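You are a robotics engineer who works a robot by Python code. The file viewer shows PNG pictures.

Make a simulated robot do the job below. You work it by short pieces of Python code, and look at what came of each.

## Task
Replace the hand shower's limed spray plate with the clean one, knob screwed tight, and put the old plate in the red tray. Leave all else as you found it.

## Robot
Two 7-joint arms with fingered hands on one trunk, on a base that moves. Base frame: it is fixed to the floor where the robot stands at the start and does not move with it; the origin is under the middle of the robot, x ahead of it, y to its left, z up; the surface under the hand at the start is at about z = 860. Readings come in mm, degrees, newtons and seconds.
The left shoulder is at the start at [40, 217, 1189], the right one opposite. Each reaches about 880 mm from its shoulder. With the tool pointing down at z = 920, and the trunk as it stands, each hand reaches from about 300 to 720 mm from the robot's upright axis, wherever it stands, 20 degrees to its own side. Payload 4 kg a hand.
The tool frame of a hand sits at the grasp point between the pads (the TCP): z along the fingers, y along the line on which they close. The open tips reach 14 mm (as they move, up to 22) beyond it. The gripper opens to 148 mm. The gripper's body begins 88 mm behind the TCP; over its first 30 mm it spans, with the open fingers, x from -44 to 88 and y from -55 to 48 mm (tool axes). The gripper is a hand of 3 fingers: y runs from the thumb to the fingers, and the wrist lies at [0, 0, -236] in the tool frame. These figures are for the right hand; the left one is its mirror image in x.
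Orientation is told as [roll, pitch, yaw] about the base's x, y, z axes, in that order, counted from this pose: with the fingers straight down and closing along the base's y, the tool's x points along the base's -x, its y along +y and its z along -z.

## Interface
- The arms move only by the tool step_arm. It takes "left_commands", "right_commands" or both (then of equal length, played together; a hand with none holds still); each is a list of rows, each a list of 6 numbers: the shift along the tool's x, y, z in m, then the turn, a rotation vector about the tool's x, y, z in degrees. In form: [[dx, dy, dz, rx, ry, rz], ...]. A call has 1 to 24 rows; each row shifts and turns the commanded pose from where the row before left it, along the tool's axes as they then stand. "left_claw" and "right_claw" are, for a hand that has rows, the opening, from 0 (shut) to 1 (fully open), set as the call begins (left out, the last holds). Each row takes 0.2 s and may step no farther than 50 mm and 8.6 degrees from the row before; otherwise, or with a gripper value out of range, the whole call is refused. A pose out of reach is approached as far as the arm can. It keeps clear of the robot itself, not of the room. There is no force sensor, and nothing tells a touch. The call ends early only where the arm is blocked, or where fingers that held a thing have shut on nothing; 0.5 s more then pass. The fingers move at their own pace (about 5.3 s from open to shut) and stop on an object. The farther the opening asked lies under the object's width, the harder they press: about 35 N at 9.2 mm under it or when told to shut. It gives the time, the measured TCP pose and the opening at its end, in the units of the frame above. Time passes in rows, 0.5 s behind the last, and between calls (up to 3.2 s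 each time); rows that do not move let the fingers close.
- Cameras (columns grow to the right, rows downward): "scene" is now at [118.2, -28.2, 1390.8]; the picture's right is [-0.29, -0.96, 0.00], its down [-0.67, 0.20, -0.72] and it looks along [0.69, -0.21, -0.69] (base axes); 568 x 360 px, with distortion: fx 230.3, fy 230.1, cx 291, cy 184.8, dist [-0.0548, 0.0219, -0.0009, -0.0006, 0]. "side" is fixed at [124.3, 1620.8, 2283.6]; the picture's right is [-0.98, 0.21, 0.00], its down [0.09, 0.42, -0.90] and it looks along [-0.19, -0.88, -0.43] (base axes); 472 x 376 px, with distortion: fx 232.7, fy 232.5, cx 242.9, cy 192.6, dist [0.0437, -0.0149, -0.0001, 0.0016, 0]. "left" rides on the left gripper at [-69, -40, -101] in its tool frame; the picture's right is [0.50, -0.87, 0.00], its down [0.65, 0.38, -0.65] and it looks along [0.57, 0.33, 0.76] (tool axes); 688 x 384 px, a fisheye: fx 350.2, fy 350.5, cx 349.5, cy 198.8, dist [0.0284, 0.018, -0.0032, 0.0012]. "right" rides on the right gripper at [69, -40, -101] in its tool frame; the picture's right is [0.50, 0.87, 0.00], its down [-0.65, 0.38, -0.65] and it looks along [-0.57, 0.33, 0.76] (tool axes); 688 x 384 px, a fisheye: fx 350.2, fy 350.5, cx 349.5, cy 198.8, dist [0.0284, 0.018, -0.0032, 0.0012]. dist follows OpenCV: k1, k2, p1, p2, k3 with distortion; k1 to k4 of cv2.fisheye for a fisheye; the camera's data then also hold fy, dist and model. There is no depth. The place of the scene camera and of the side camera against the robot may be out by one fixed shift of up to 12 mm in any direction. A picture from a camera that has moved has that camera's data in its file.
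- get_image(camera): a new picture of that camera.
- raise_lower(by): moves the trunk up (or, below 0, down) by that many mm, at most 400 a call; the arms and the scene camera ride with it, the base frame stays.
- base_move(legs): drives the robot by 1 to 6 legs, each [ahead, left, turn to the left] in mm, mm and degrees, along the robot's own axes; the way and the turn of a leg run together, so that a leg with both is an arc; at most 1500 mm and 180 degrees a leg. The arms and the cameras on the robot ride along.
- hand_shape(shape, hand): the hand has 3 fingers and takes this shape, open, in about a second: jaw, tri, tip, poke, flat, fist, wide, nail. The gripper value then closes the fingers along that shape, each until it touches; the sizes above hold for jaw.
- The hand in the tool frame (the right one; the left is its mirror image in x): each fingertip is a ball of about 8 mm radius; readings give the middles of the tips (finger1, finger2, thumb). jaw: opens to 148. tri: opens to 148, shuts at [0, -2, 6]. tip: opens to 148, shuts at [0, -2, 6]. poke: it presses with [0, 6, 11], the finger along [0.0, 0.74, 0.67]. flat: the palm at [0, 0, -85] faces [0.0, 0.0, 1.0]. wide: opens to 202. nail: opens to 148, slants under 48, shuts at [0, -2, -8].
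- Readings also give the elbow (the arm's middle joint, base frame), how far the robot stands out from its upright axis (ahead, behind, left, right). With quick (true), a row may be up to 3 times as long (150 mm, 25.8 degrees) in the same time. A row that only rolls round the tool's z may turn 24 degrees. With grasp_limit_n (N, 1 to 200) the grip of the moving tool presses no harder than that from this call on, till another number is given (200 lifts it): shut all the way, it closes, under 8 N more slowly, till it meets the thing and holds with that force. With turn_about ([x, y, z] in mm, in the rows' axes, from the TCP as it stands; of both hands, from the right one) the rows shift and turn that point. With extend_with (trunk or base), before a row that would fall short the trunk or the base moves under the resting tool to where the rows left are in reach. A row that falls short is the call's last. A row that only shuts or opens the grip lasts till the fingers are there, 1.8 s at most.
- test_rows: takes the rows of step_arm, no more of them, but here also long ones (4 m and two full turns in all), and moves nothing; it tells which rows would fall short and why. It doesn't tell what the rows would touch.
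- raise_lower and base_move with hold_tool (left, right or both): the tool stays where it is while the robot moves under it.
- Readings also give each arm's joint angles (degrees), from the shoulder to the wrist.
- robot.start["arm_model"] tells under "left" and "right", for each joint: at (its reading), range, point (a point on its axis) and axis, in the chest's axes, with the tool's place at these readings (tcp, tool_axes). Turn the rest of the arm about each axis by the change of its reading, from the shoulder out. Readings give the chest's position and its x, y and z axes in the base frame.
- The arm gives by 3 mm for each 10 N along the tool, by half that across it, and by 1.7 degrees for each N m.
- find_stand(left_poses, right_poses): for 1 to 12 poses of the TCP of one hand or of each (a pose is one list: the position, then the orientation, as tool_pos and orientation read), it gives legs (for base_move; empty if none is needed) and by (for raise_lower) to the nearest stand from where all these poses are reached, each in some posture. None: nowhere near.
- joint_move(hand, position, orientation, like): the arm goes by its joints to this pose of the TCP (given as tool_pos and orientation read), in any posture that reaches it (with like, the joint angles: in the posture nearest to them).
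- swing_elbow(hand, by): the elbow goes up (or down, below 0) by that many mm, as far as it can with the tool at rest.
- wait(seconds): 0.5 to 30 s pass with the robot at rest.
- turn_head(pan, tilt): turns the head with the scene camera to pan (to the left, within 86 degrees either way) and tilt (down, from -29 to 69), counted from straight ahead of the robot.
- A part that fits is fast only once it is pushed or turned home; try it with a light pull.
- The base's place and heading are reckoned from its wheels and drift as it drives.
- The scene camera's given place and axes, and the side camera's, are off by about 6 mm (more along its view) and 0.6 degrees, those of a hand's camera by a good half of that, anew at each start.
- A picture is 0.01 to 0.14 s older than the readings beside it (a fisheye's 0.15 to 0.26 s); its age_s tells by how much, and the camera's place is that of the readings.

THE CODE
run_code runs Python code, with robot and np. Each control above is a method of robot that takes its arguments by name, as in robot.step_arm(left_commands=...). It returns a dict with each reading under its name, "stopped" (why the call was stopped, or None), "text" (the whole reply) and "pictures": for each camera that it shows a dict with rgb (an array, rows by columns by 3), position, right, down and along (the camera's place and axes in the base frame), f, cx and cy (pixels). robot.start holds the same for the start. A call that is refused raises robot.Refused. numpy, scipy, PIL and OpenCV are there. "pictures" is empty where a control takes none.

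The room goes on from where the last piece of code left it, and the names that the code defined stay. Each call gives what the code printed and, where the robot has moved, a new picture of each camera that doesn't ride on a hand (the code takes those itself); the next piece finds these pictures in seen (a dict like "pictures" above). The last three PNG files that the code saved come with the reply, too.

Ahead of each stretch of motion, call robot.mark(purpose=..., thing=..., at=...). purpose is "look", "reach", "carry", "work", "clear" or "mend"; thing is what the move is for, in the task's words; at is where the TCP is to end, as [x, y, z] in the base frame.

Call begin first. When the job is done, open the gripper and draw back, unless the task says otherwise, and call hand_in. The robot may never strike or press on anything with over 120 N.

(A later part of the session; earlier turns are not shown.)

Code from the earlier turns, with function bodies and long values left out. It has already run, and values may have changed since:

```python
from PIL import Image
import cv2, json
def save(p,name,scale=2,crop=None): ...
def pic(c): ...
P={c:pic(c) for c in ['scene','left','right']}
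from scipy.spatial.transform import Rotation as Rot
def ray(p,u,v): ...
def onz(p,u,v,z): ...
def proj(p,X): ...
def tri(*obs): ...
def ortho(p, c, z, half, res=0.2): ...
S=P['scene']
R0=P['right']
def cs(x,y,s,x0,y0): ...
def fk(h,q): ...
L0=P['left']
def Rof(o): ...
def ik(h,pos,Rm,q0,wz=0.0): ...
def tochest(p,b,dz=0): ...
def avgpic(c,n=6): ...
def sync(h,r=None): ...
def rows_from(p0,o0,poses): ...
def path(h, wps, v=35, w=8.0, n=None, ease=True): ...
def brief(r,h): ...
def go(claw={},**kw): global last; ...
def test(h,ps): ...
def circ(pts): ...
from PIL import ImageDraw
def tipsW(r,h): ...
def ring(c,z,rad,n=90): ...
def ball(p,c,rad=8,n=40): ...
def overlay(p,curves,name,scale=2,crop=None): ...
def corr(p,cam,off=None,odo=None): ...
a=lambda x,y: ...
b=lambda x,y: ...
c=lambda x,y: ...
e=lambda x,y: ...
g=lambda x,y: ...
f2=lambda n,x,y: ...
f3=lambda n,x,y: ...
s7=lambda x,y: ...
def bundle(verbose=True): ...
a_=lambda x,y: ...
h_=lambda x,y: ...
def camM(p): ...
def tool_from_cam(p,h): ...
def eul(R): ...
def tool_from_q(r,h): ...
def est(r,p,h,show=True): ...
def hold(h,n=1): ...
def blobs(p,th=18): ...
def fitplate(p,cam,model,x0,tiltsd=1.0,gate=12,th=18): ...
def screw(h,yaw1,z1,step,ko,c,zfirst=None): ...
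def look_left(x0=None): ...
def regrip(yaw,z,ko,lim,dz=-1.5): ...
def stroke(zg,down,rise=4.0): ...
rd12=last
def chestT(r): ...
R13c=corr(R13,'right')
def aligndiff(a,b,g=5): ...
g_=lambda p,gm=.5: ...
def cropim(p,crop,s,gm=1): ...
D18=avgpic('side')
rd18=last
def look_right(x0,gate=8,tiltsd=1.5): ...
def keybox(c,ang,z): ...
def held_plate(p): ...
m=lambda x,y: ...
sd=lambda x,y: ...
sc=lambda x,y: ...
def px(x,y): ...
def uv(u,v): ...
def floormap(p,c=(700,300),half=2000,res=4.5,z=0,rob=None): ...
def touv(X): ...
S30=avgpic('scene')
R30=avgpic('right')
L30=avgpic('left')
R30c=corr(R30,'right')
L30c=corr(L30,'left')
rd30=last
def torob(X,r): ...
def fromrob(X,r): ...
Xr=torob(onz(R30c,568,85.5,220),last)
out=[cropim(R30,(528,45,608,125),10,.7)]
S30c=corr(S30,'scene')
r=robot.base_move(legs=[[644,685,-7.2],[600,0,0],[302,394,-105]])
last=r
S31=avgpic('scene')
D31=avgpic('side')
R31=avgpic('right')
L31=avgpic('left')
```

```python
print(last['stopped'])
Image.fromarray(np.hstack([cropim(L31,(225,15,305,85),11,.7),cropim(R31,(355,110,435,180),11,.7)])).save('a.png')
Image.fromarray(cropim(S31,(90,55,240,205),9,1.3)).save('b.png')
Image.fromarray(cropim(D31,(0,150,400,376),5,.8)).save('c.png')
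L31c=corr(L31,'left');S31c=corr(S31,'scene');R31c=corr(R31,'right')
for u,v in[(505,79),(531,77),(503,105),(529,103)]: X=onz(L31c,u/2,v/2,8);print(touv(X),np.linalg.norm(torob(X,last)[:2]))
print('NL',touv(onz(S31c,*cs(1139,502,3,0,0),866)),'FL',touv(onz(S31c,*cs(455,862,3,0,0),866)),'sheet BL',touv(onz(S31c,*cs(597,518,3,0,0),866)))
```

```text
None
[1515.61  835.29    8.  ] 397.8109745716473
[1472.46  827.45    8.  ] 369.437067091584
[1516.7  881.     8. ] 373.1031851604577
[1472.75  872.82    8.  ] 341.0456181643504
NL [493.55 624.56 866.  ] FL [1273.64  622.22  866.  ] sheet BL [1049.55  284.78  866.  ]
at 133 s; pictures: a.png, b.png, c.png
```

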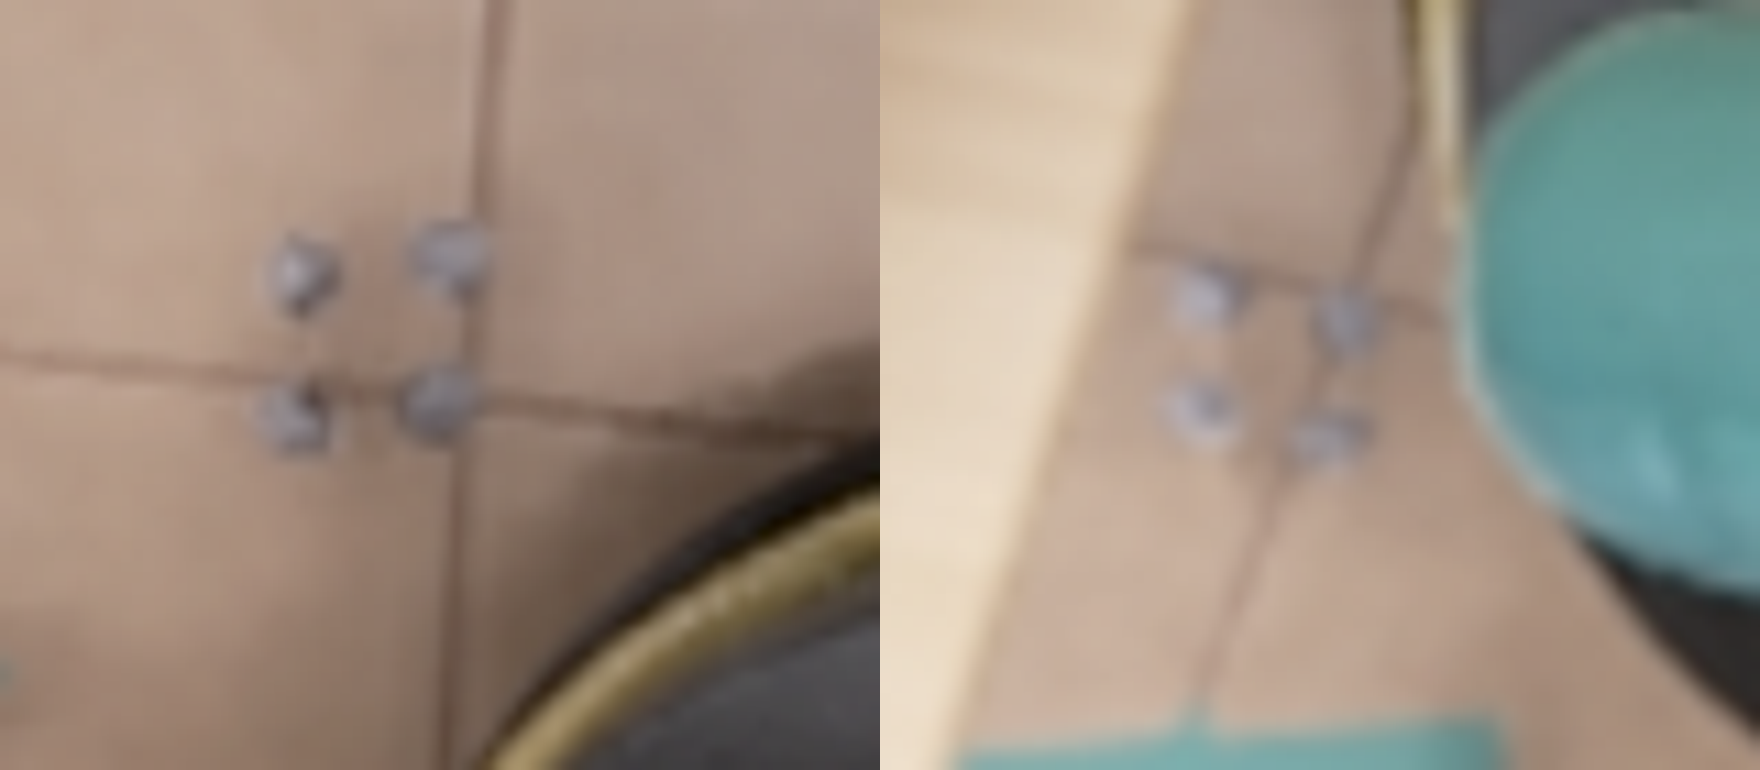

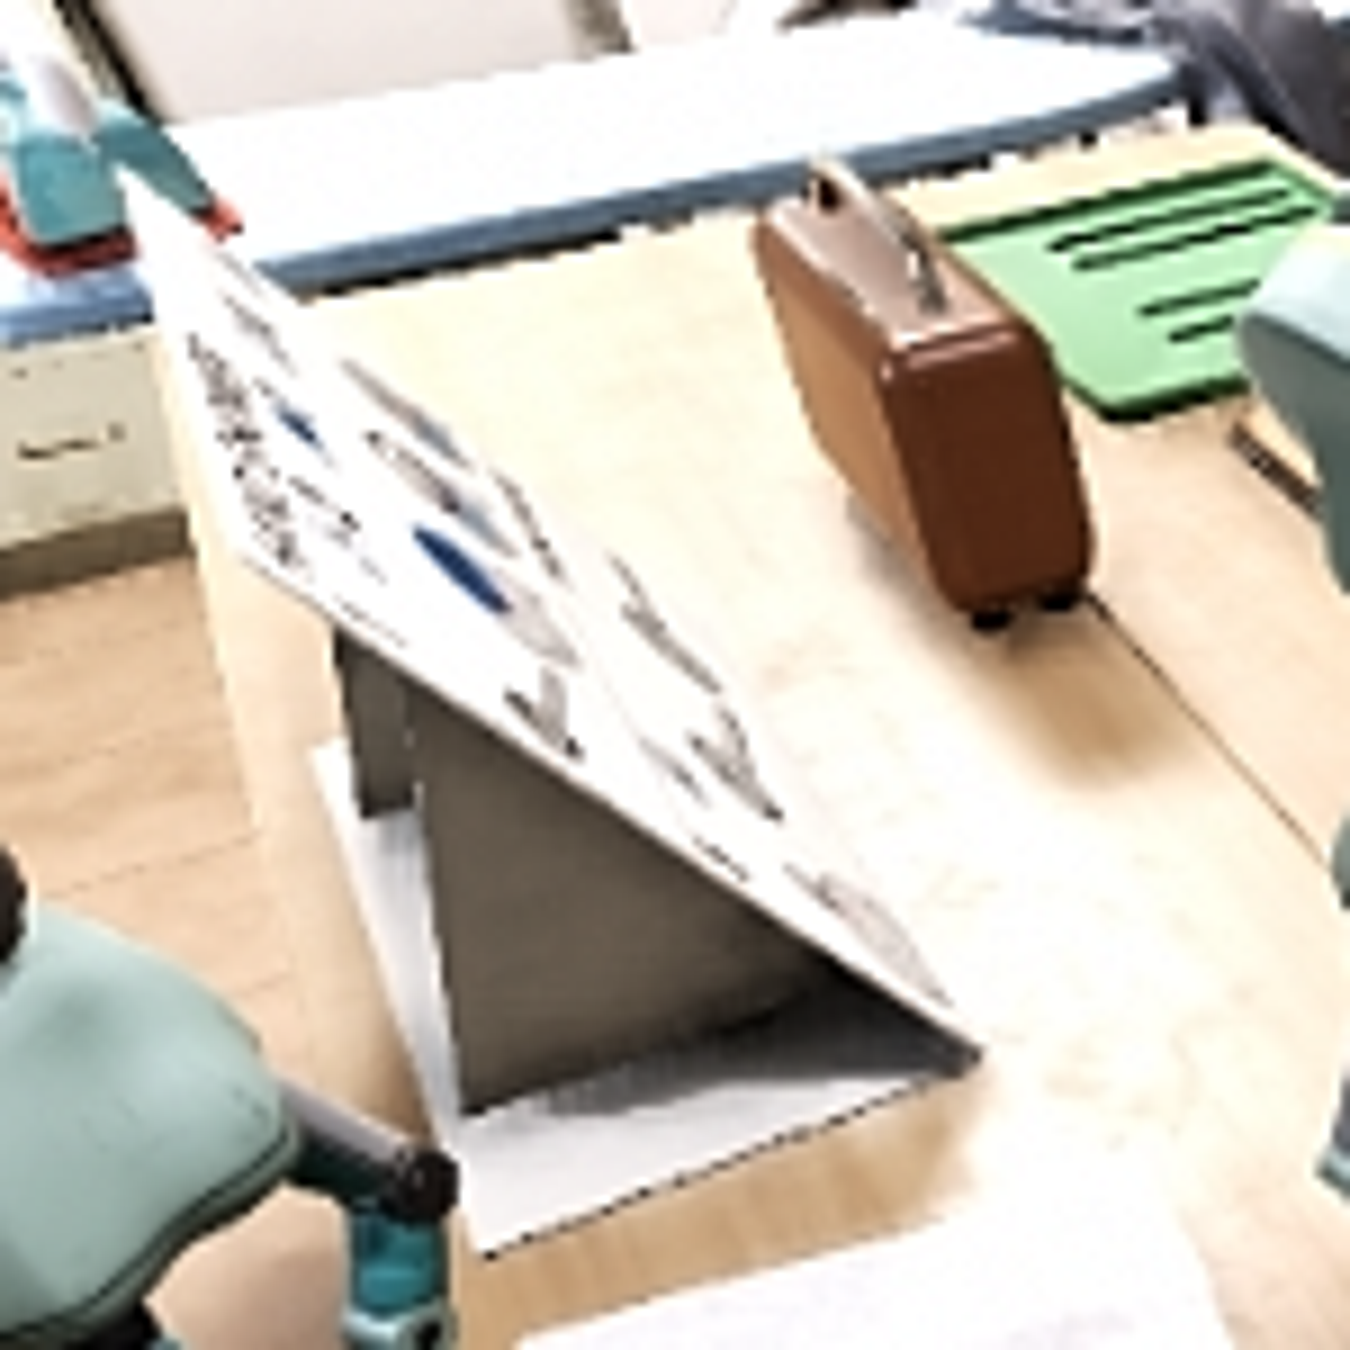

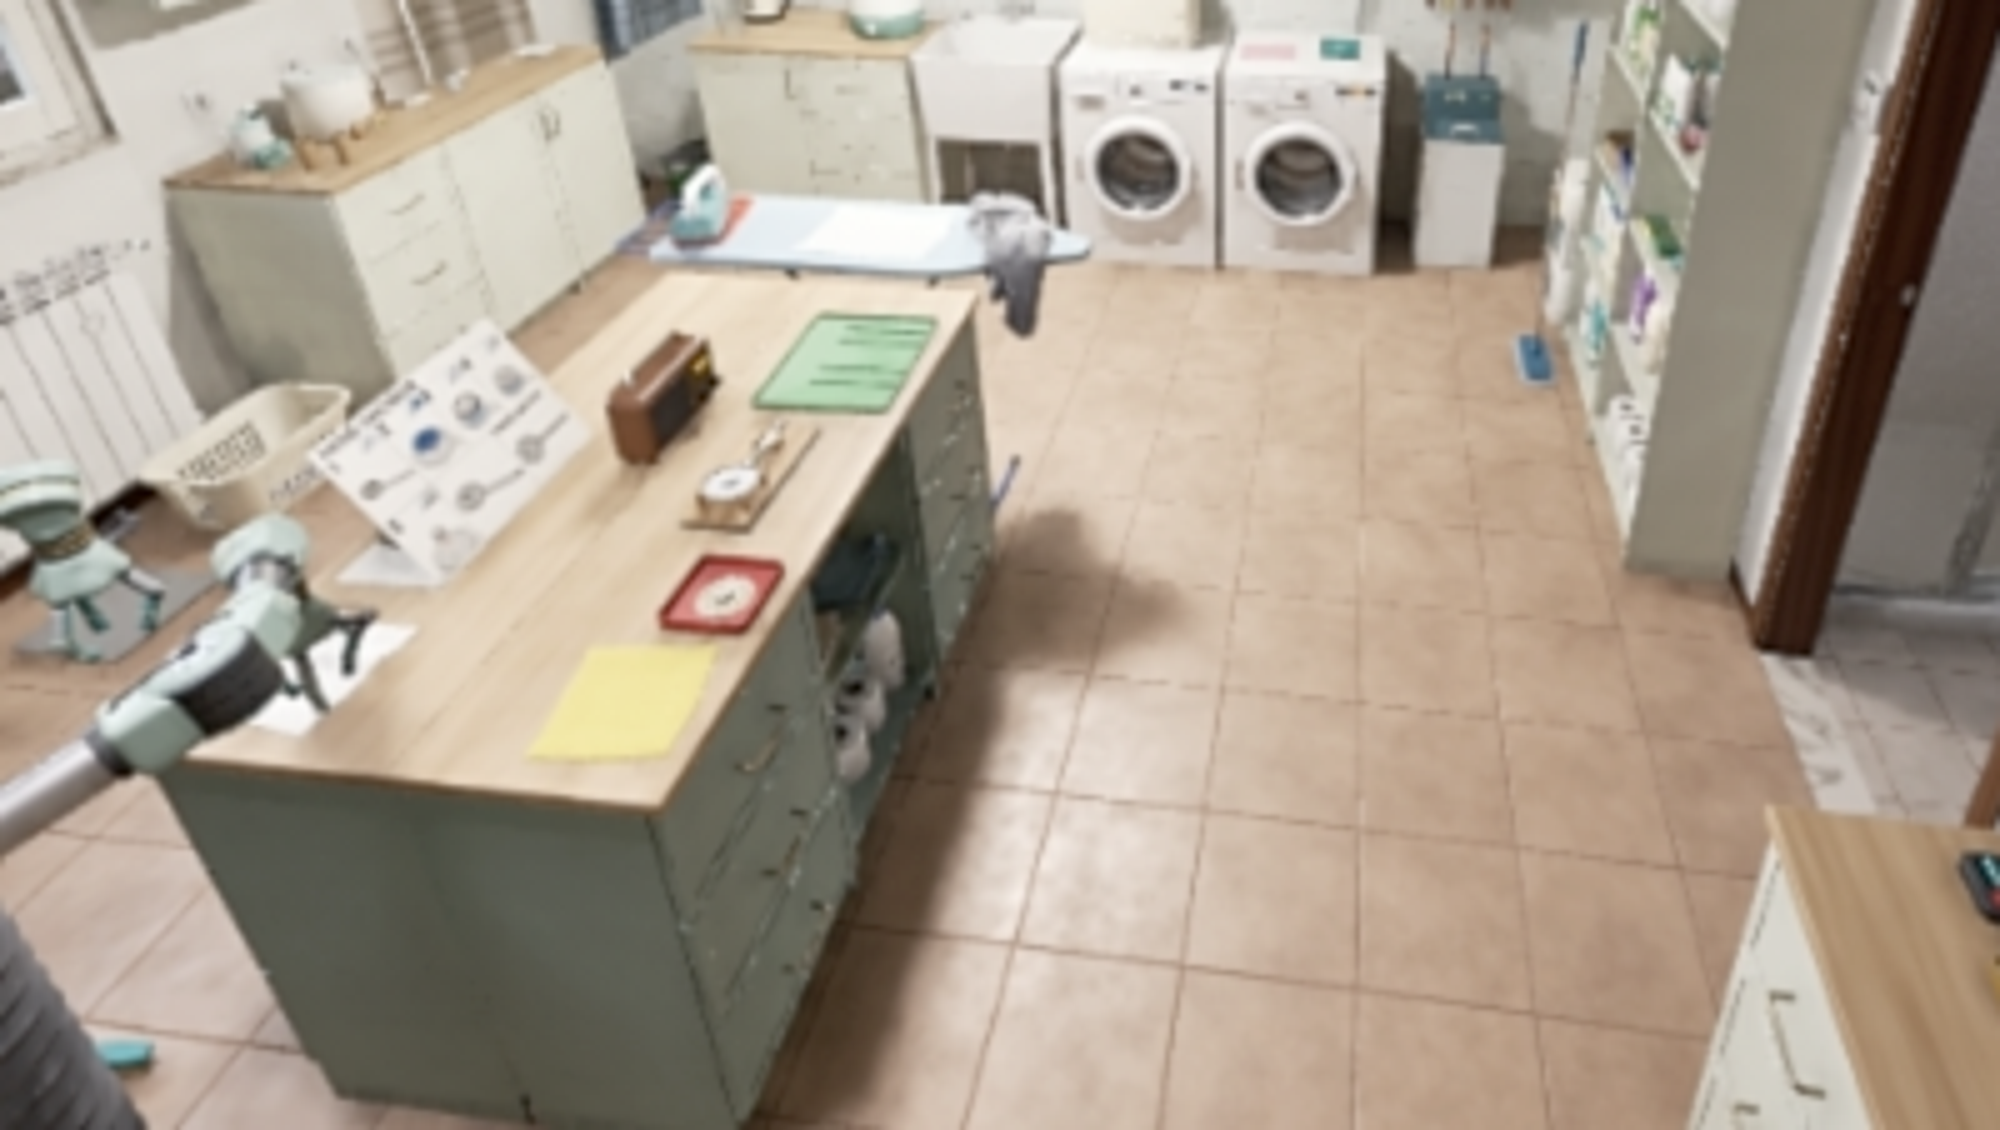

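```python
D31=avgpic('side',30)
def hp(p,g=5,k=9):
    a=p['rgb'].astype(float);b=cv2.medianBlur(p['rgb'],k).astype(float)
    return {'rgb':np.clip(128+(cv2.GaussianBlur(a,(0,0),.5)-b)*g*140/(b.mean(2,keepdims=True)+20),0,255).astype(np.uint8)}
Image.fromarray(cropim(hp(D31,6),(140,190,400,376),7)).save('a.png')
a0=P['side']['rgb'].astype(float);a1=D31['rgb'].astype(float)
dd=cv2.GaussianBlur(a1-a0,(0,0),.8);dd-=cv2.medianBlur(np.clip(dd+128,0,255).astype(np.uint8),9).astype(float)-128
Image.fromarray(cropim({'rgb':np.clip(128+dd*10,0,255).astype(np.uint8)},(0,170,400,376),5)).save('b.png')
S31=avgpic('scene',12)
Image.fromarray(cropim(hp(S31,4),(0,0,568,360),3)).save('c.png')
```

```text
at 133 s; pictures: a.png, b.png, c.png
```

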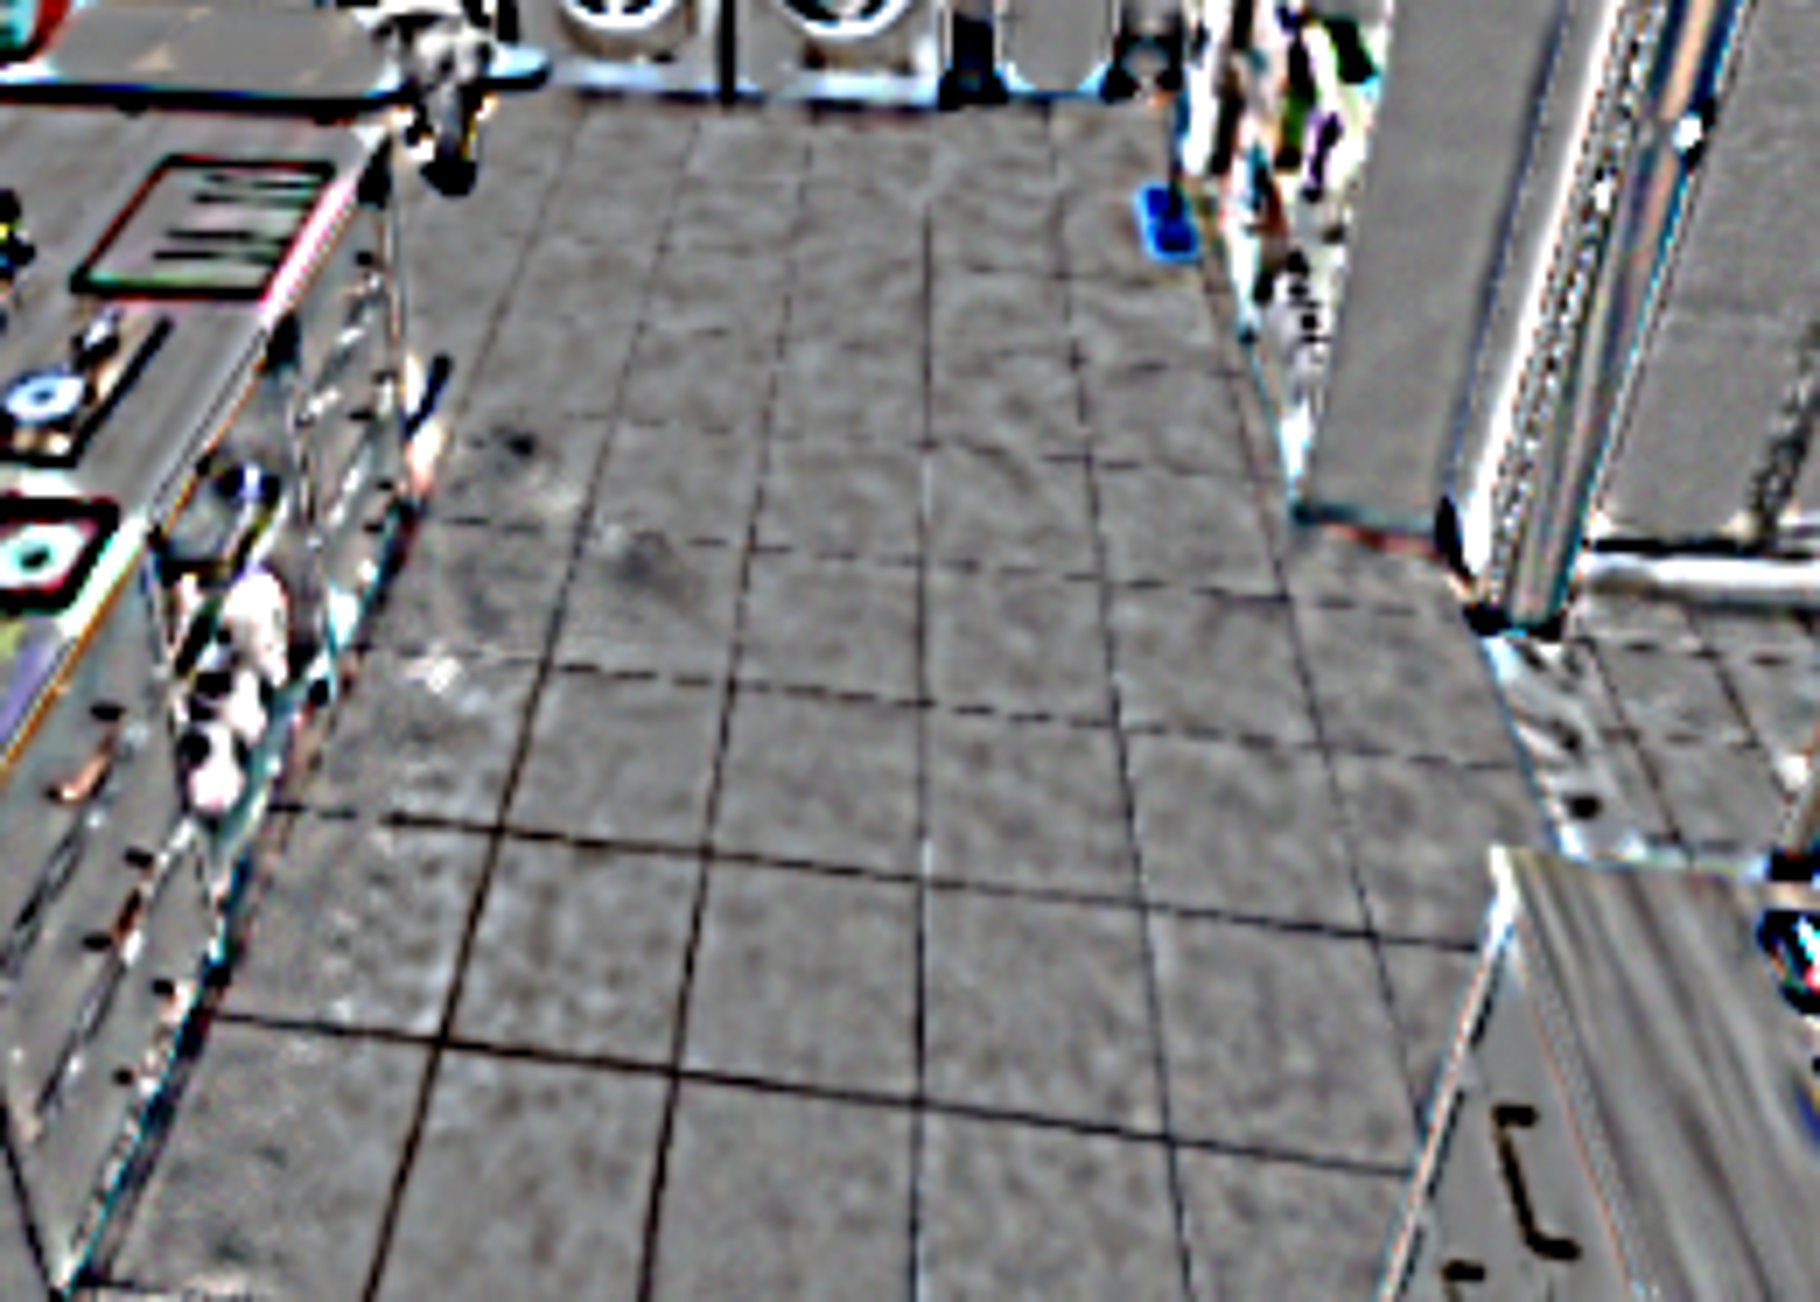

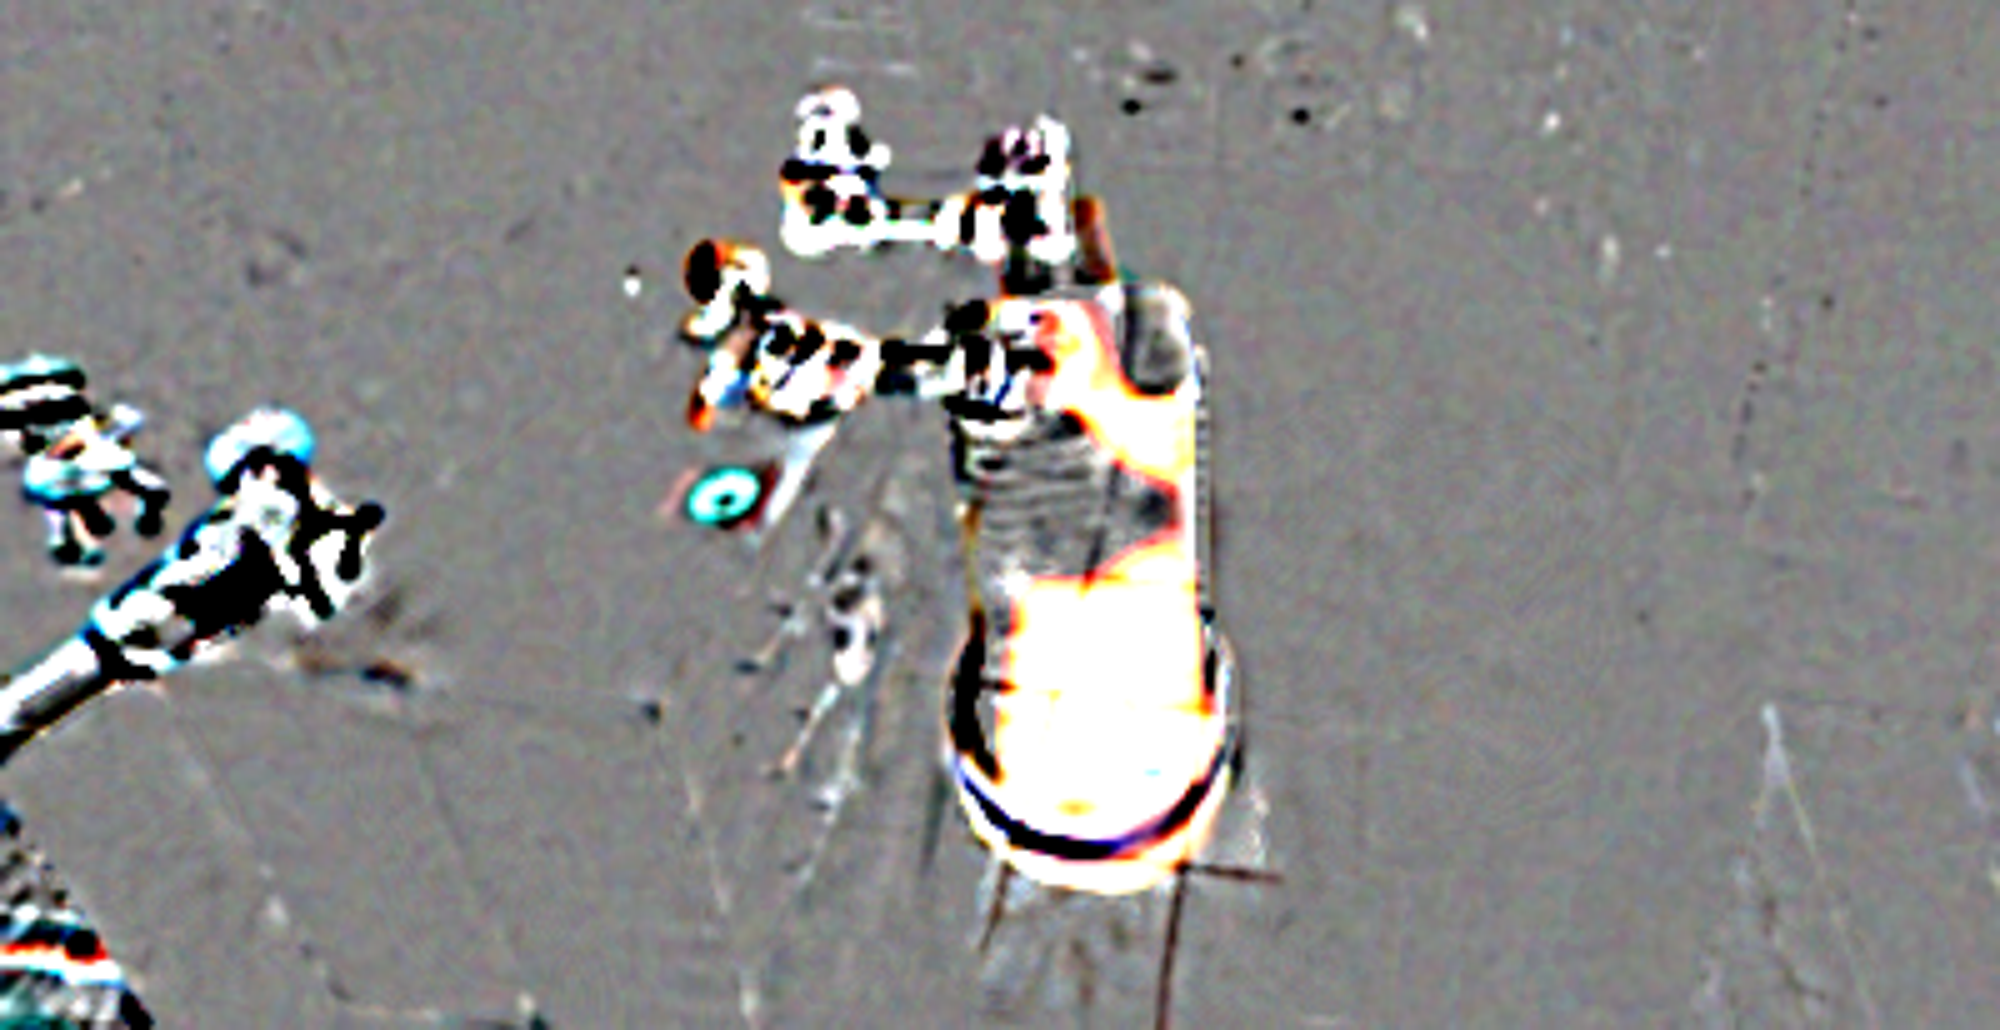

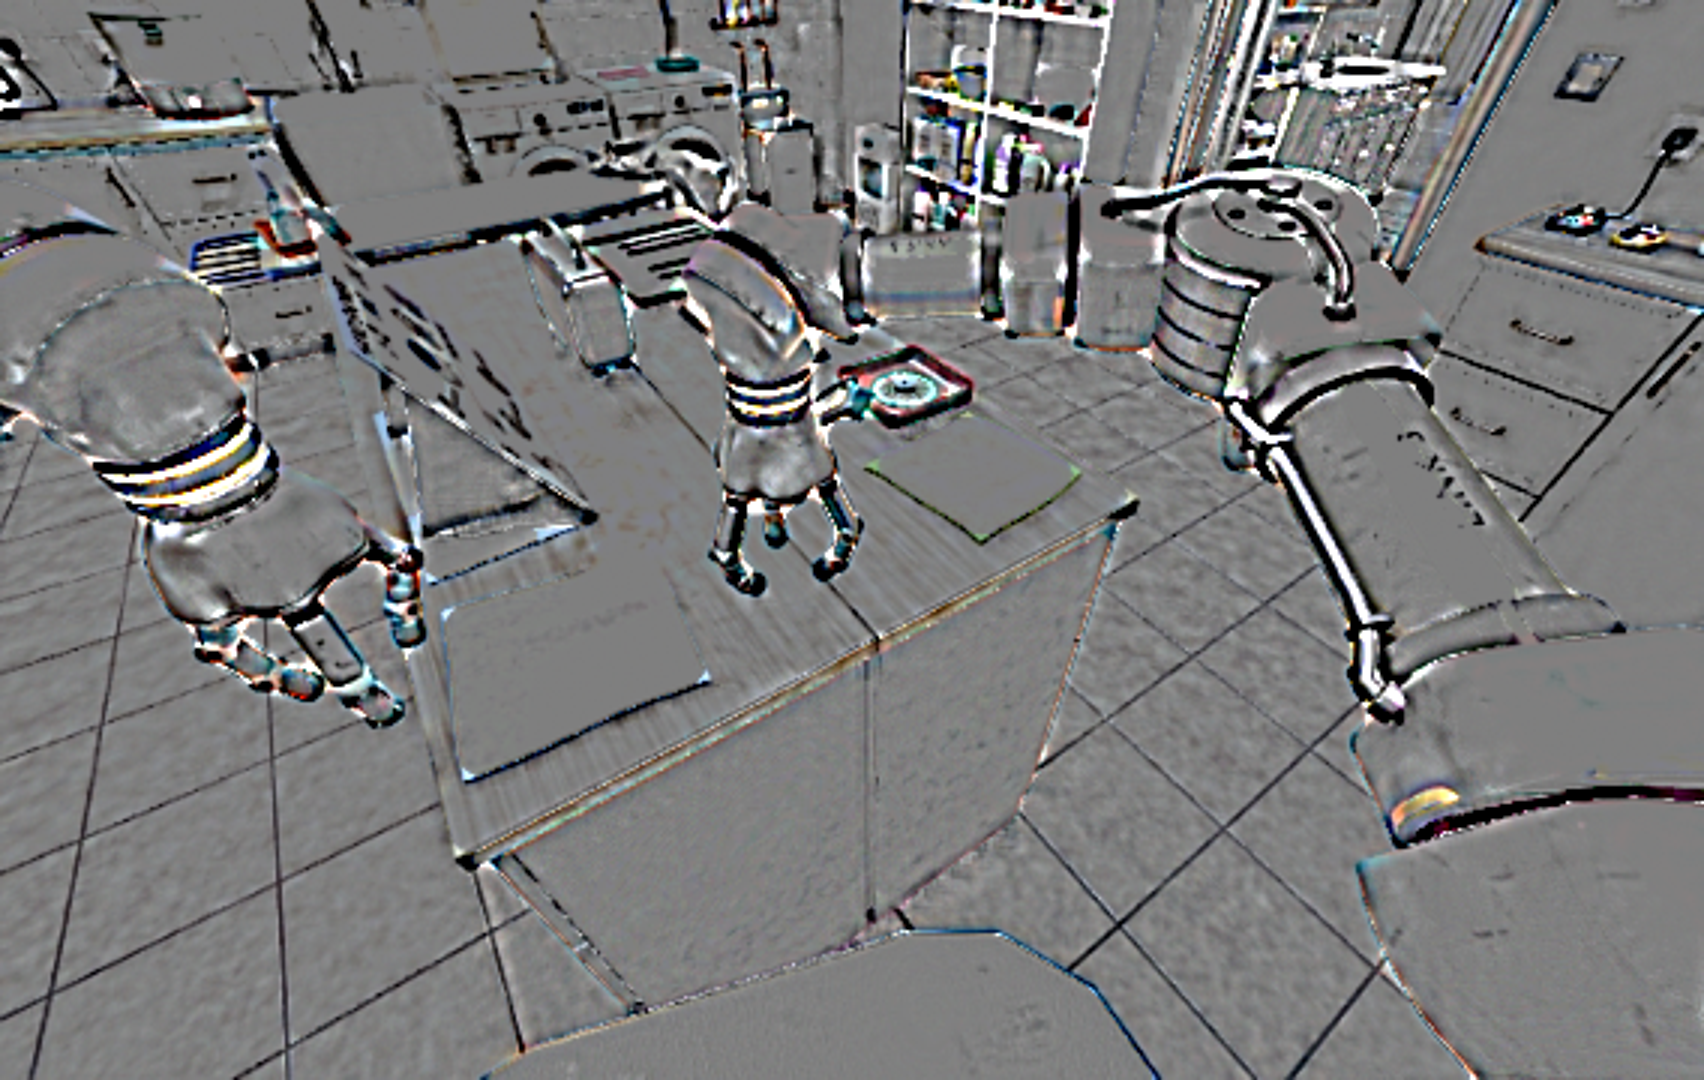

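```python
import inspect
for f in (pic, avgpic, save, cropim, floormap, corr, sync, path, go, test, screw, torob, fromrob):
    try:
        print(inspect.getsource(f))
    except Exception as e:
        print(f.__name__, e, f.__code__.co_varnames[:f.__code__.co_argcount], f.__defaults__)
print(last['text'])
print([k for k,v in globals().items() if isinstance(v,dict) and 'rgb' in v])
save(S31,'a.png',2)
save(D31,'b.png',3)
```

```text
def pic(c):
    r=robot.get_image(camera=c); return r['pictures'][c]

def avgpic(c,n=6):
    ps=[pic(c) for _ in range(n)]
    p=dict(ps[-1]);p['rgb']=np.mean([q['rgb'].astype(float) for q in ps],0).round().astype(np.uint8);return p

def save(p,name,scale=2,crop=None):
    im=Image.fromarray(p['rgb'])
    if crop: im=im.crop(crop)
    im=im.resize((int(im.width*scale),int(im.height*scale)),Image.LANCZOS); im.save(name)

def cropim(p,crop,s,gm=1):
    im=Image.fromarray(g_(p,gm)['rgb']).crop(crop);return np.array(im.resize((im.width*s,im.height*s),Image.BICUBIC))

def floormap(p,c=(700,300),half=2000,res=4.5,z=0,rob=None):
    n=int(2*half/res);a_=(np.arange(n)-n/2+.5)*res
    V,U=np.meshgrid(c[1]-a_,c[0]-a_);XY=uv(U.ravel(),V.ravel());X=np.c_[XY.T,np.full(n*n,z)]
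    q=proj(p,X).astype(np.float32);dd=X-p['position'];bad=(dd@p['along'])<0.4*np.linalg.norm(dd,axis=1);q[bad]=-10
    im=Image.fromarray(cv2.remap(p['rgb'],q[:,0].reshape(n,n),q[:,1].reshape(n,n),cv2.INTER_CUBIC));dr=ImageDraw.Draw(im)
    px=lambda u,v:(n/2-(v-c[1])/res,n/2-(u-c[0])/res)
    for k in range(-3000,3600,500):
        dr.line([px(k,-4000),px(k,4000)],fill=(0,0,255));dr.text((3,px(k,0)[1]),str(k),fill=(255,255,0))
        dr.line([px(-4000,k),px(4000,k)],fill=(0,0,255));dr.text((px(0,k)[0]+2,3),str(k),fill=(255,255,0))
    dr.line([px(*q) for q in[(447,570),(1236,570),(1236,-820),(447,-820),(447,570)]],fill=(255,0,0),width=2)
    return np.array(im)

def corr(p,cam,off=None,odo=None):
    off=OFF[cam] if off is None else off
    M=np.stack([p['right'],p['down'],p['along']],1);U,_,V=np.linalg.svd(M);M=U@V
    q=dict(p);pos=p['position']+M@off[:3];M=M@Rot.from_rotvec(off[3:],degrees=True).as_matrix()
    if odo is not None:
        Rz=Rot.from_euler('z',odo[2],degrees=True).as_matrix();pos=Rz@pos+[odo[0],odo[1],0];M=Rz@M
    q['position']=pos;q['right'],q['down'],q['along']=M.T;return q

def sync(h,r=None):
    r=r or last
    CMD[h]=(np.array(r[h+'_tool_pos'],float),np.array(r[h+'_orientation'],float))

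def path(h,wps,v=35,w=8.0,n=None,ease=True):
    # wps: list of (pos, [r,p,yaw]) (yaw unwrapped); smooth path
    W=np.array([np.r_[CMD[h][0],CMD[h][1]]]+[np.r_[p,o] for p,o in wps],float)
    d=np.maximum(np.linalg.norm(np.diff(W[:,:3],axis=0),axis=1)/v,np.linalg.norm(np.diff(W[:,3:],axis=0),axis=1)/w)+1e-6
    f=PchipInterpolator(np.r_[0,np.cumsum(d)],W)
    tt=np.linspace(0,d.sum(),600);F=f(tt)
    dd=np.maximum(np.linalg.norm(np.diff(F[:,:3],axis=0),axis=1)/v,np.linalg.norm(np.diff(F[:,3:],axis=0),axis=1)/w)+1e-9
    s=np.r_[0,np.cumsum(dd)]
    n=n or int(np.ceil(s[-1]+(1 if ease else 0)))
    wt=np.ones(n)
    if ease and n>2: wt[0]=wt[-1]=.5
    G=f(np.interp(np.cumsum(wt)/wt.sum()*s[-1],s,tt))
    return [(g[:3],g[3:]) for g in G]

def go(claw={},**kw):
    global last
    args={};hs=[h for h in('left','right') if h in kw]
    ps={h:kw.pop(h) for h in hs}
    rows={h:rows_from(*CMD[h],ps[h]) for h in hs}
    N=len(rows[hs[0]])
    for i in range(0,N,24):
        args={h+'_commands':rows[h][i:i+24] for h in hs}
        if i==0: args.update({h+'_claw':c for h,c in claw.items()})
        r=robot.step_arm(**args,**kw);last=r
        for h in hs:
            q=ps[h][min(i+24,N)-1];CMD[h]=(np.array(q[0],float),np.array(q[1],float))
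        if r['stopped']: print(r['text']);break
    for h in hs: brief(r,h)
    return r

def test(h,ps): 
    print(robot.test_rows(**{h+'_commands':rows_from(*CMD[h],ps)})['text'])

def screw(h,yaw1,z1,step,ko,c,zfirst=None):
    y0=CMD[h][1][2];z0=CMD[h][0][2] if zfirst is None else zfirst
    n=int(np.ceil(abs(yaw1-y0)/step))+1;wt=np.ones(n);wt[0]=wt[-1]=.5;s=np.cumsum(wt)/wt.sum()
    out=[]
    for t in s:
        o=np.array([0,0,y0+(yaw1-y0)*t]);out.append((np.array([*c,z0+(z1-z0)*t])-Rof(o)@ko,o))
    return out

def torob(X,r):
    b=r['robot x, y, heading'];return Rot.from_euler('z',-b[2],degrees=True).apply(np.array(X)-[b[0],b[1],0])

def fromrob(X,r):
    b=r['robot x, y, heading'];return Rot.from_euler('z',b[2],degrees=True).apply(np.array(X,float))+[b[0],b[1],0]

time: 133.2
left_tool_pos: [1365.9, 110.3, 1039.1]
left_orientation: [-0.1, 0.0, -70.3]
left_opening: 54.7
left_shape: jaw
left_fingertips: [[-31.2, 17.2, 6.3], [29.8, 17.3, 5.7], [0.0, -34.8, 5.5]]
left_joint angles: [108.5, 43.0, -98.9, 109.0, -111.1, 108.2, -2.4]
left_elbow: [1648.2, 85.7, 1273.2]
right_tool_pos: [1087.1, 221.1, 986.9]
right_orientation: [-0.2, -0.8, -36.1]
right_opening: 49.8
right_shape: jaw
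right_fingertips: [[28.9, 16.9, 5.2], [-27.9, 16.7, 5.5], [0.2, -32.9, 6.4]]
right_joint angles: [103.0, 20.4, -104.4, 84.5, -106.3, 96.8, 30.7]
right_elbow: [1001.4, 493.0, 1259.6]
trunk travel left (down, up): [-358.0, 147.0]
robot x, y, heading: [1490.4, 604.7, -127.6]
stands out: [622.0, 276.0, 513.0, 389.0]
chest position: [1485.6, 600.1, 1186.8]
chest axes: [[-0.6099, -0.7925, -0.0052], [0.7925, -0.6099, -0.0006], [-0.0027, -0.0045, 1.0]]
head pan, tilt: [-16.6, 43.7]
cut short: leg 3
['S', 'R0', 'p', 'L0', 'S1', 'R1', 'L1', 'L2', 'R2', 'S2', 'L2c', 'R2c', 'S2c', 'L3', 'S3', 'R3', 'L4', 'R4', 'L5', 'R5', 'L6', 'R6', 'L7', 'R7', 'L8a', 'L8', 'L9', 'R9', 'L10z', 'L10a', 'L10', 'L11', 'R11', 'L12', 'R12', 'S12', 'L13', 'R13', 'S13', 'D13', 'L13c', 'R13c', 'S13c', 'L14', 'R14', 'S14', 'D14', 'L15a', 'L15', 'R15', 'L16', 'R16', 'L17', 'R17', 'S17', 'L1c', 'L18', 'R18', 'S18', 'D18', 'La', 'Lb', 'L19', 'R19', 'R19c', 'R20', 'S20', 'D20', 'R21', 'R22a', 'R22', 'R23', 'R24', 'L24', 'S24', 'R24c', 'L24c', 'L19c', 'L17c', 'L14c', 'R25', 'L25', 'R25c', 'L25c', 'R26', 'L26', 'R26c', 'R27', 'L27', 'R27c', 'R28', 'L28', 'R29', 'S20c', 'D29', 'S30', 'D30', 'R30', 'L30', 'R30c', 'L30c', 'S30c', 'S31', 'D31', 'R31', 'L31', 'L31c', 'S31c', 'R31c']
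at 133 s; pictures: a.png, b.png
```

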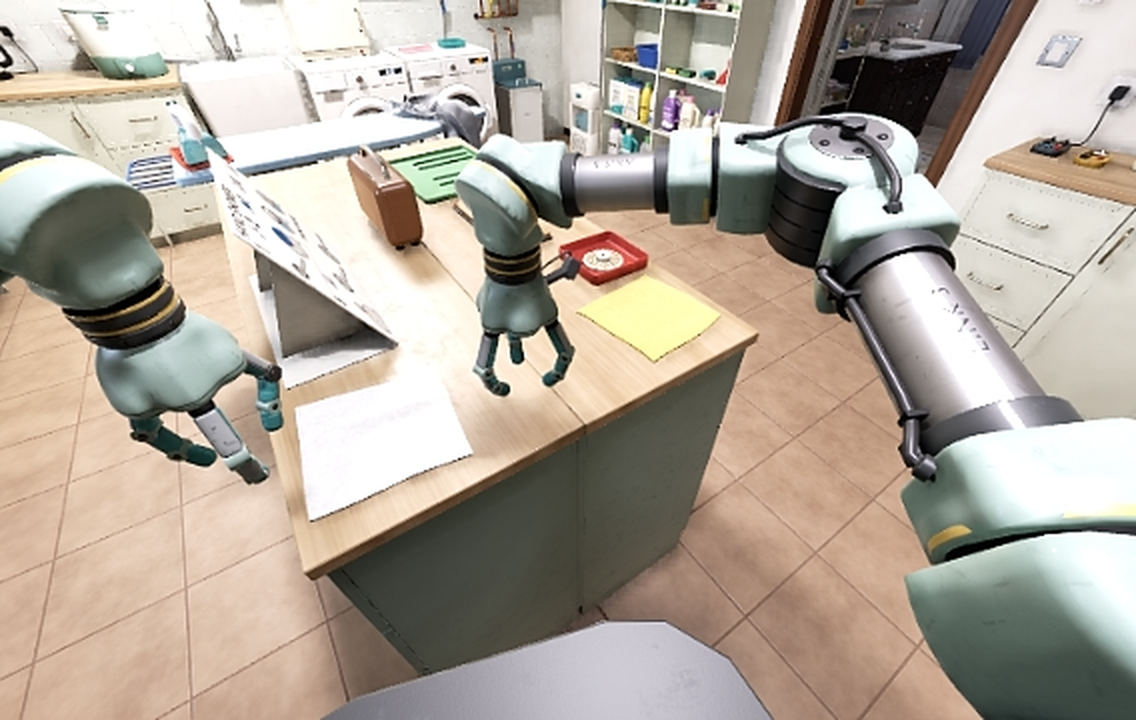

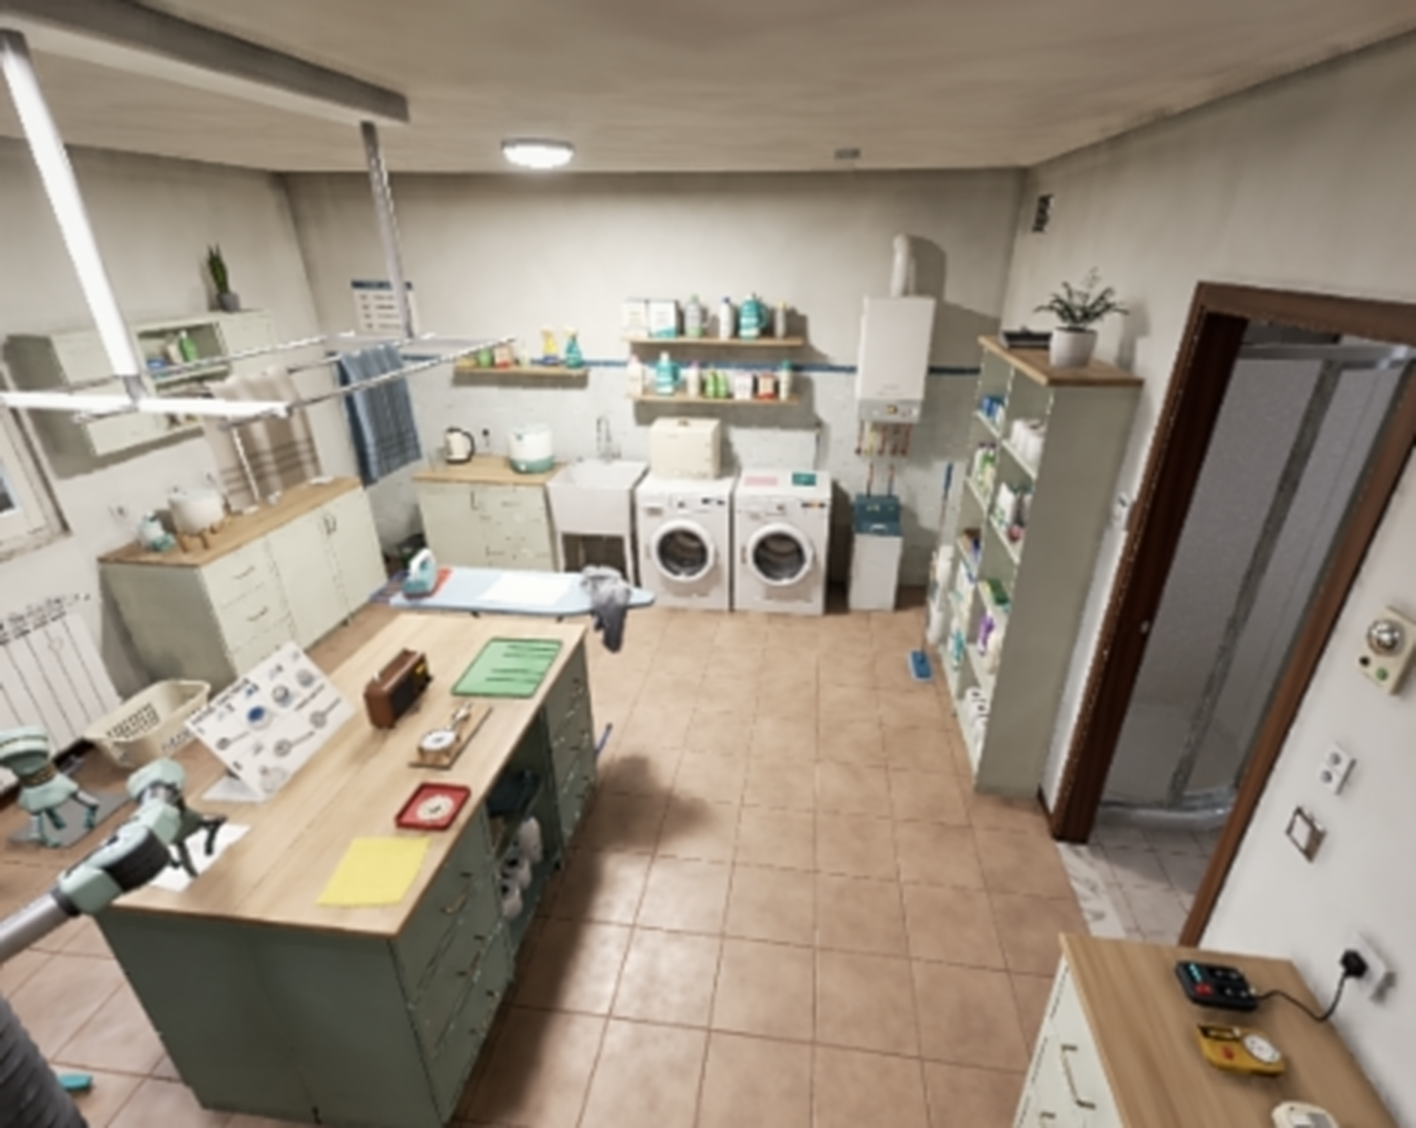

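```python
def mosaic(names,cols=2,name='a.png',gm=1):
    ims=[]
    for n in names:
        p=globals()[n]
        im=Image.fromarray(g_(p,gm)['rgb']).resize((688,384),Image.LANCZOS) if p['rgb'].shape[1]!=688 else Image.fromarray(g_(p,gm)['rgb'])
        ImageDraw.Draw(im).text((5,5),n,fill=(255,0,0));ims.append(np.array(im))
    while len(ims)%cols: ims.append(np.zeros_like(ims[0]))
    Image.fromarray(np.vstack([np.hstack(ims[i:i+cols]) for i in range(0,len(ims),cols)])).save(name)
mosaic(['L10z','L10a','L10','L11','R11','L12'],2,'a.png')
mosaic(['R12','S12','L13','R13','S13','L14'],2,'b.png')
save(S,'c.png',2.5)
```

```text
at 133 s; pictures: a.png, b.png, c.png
```

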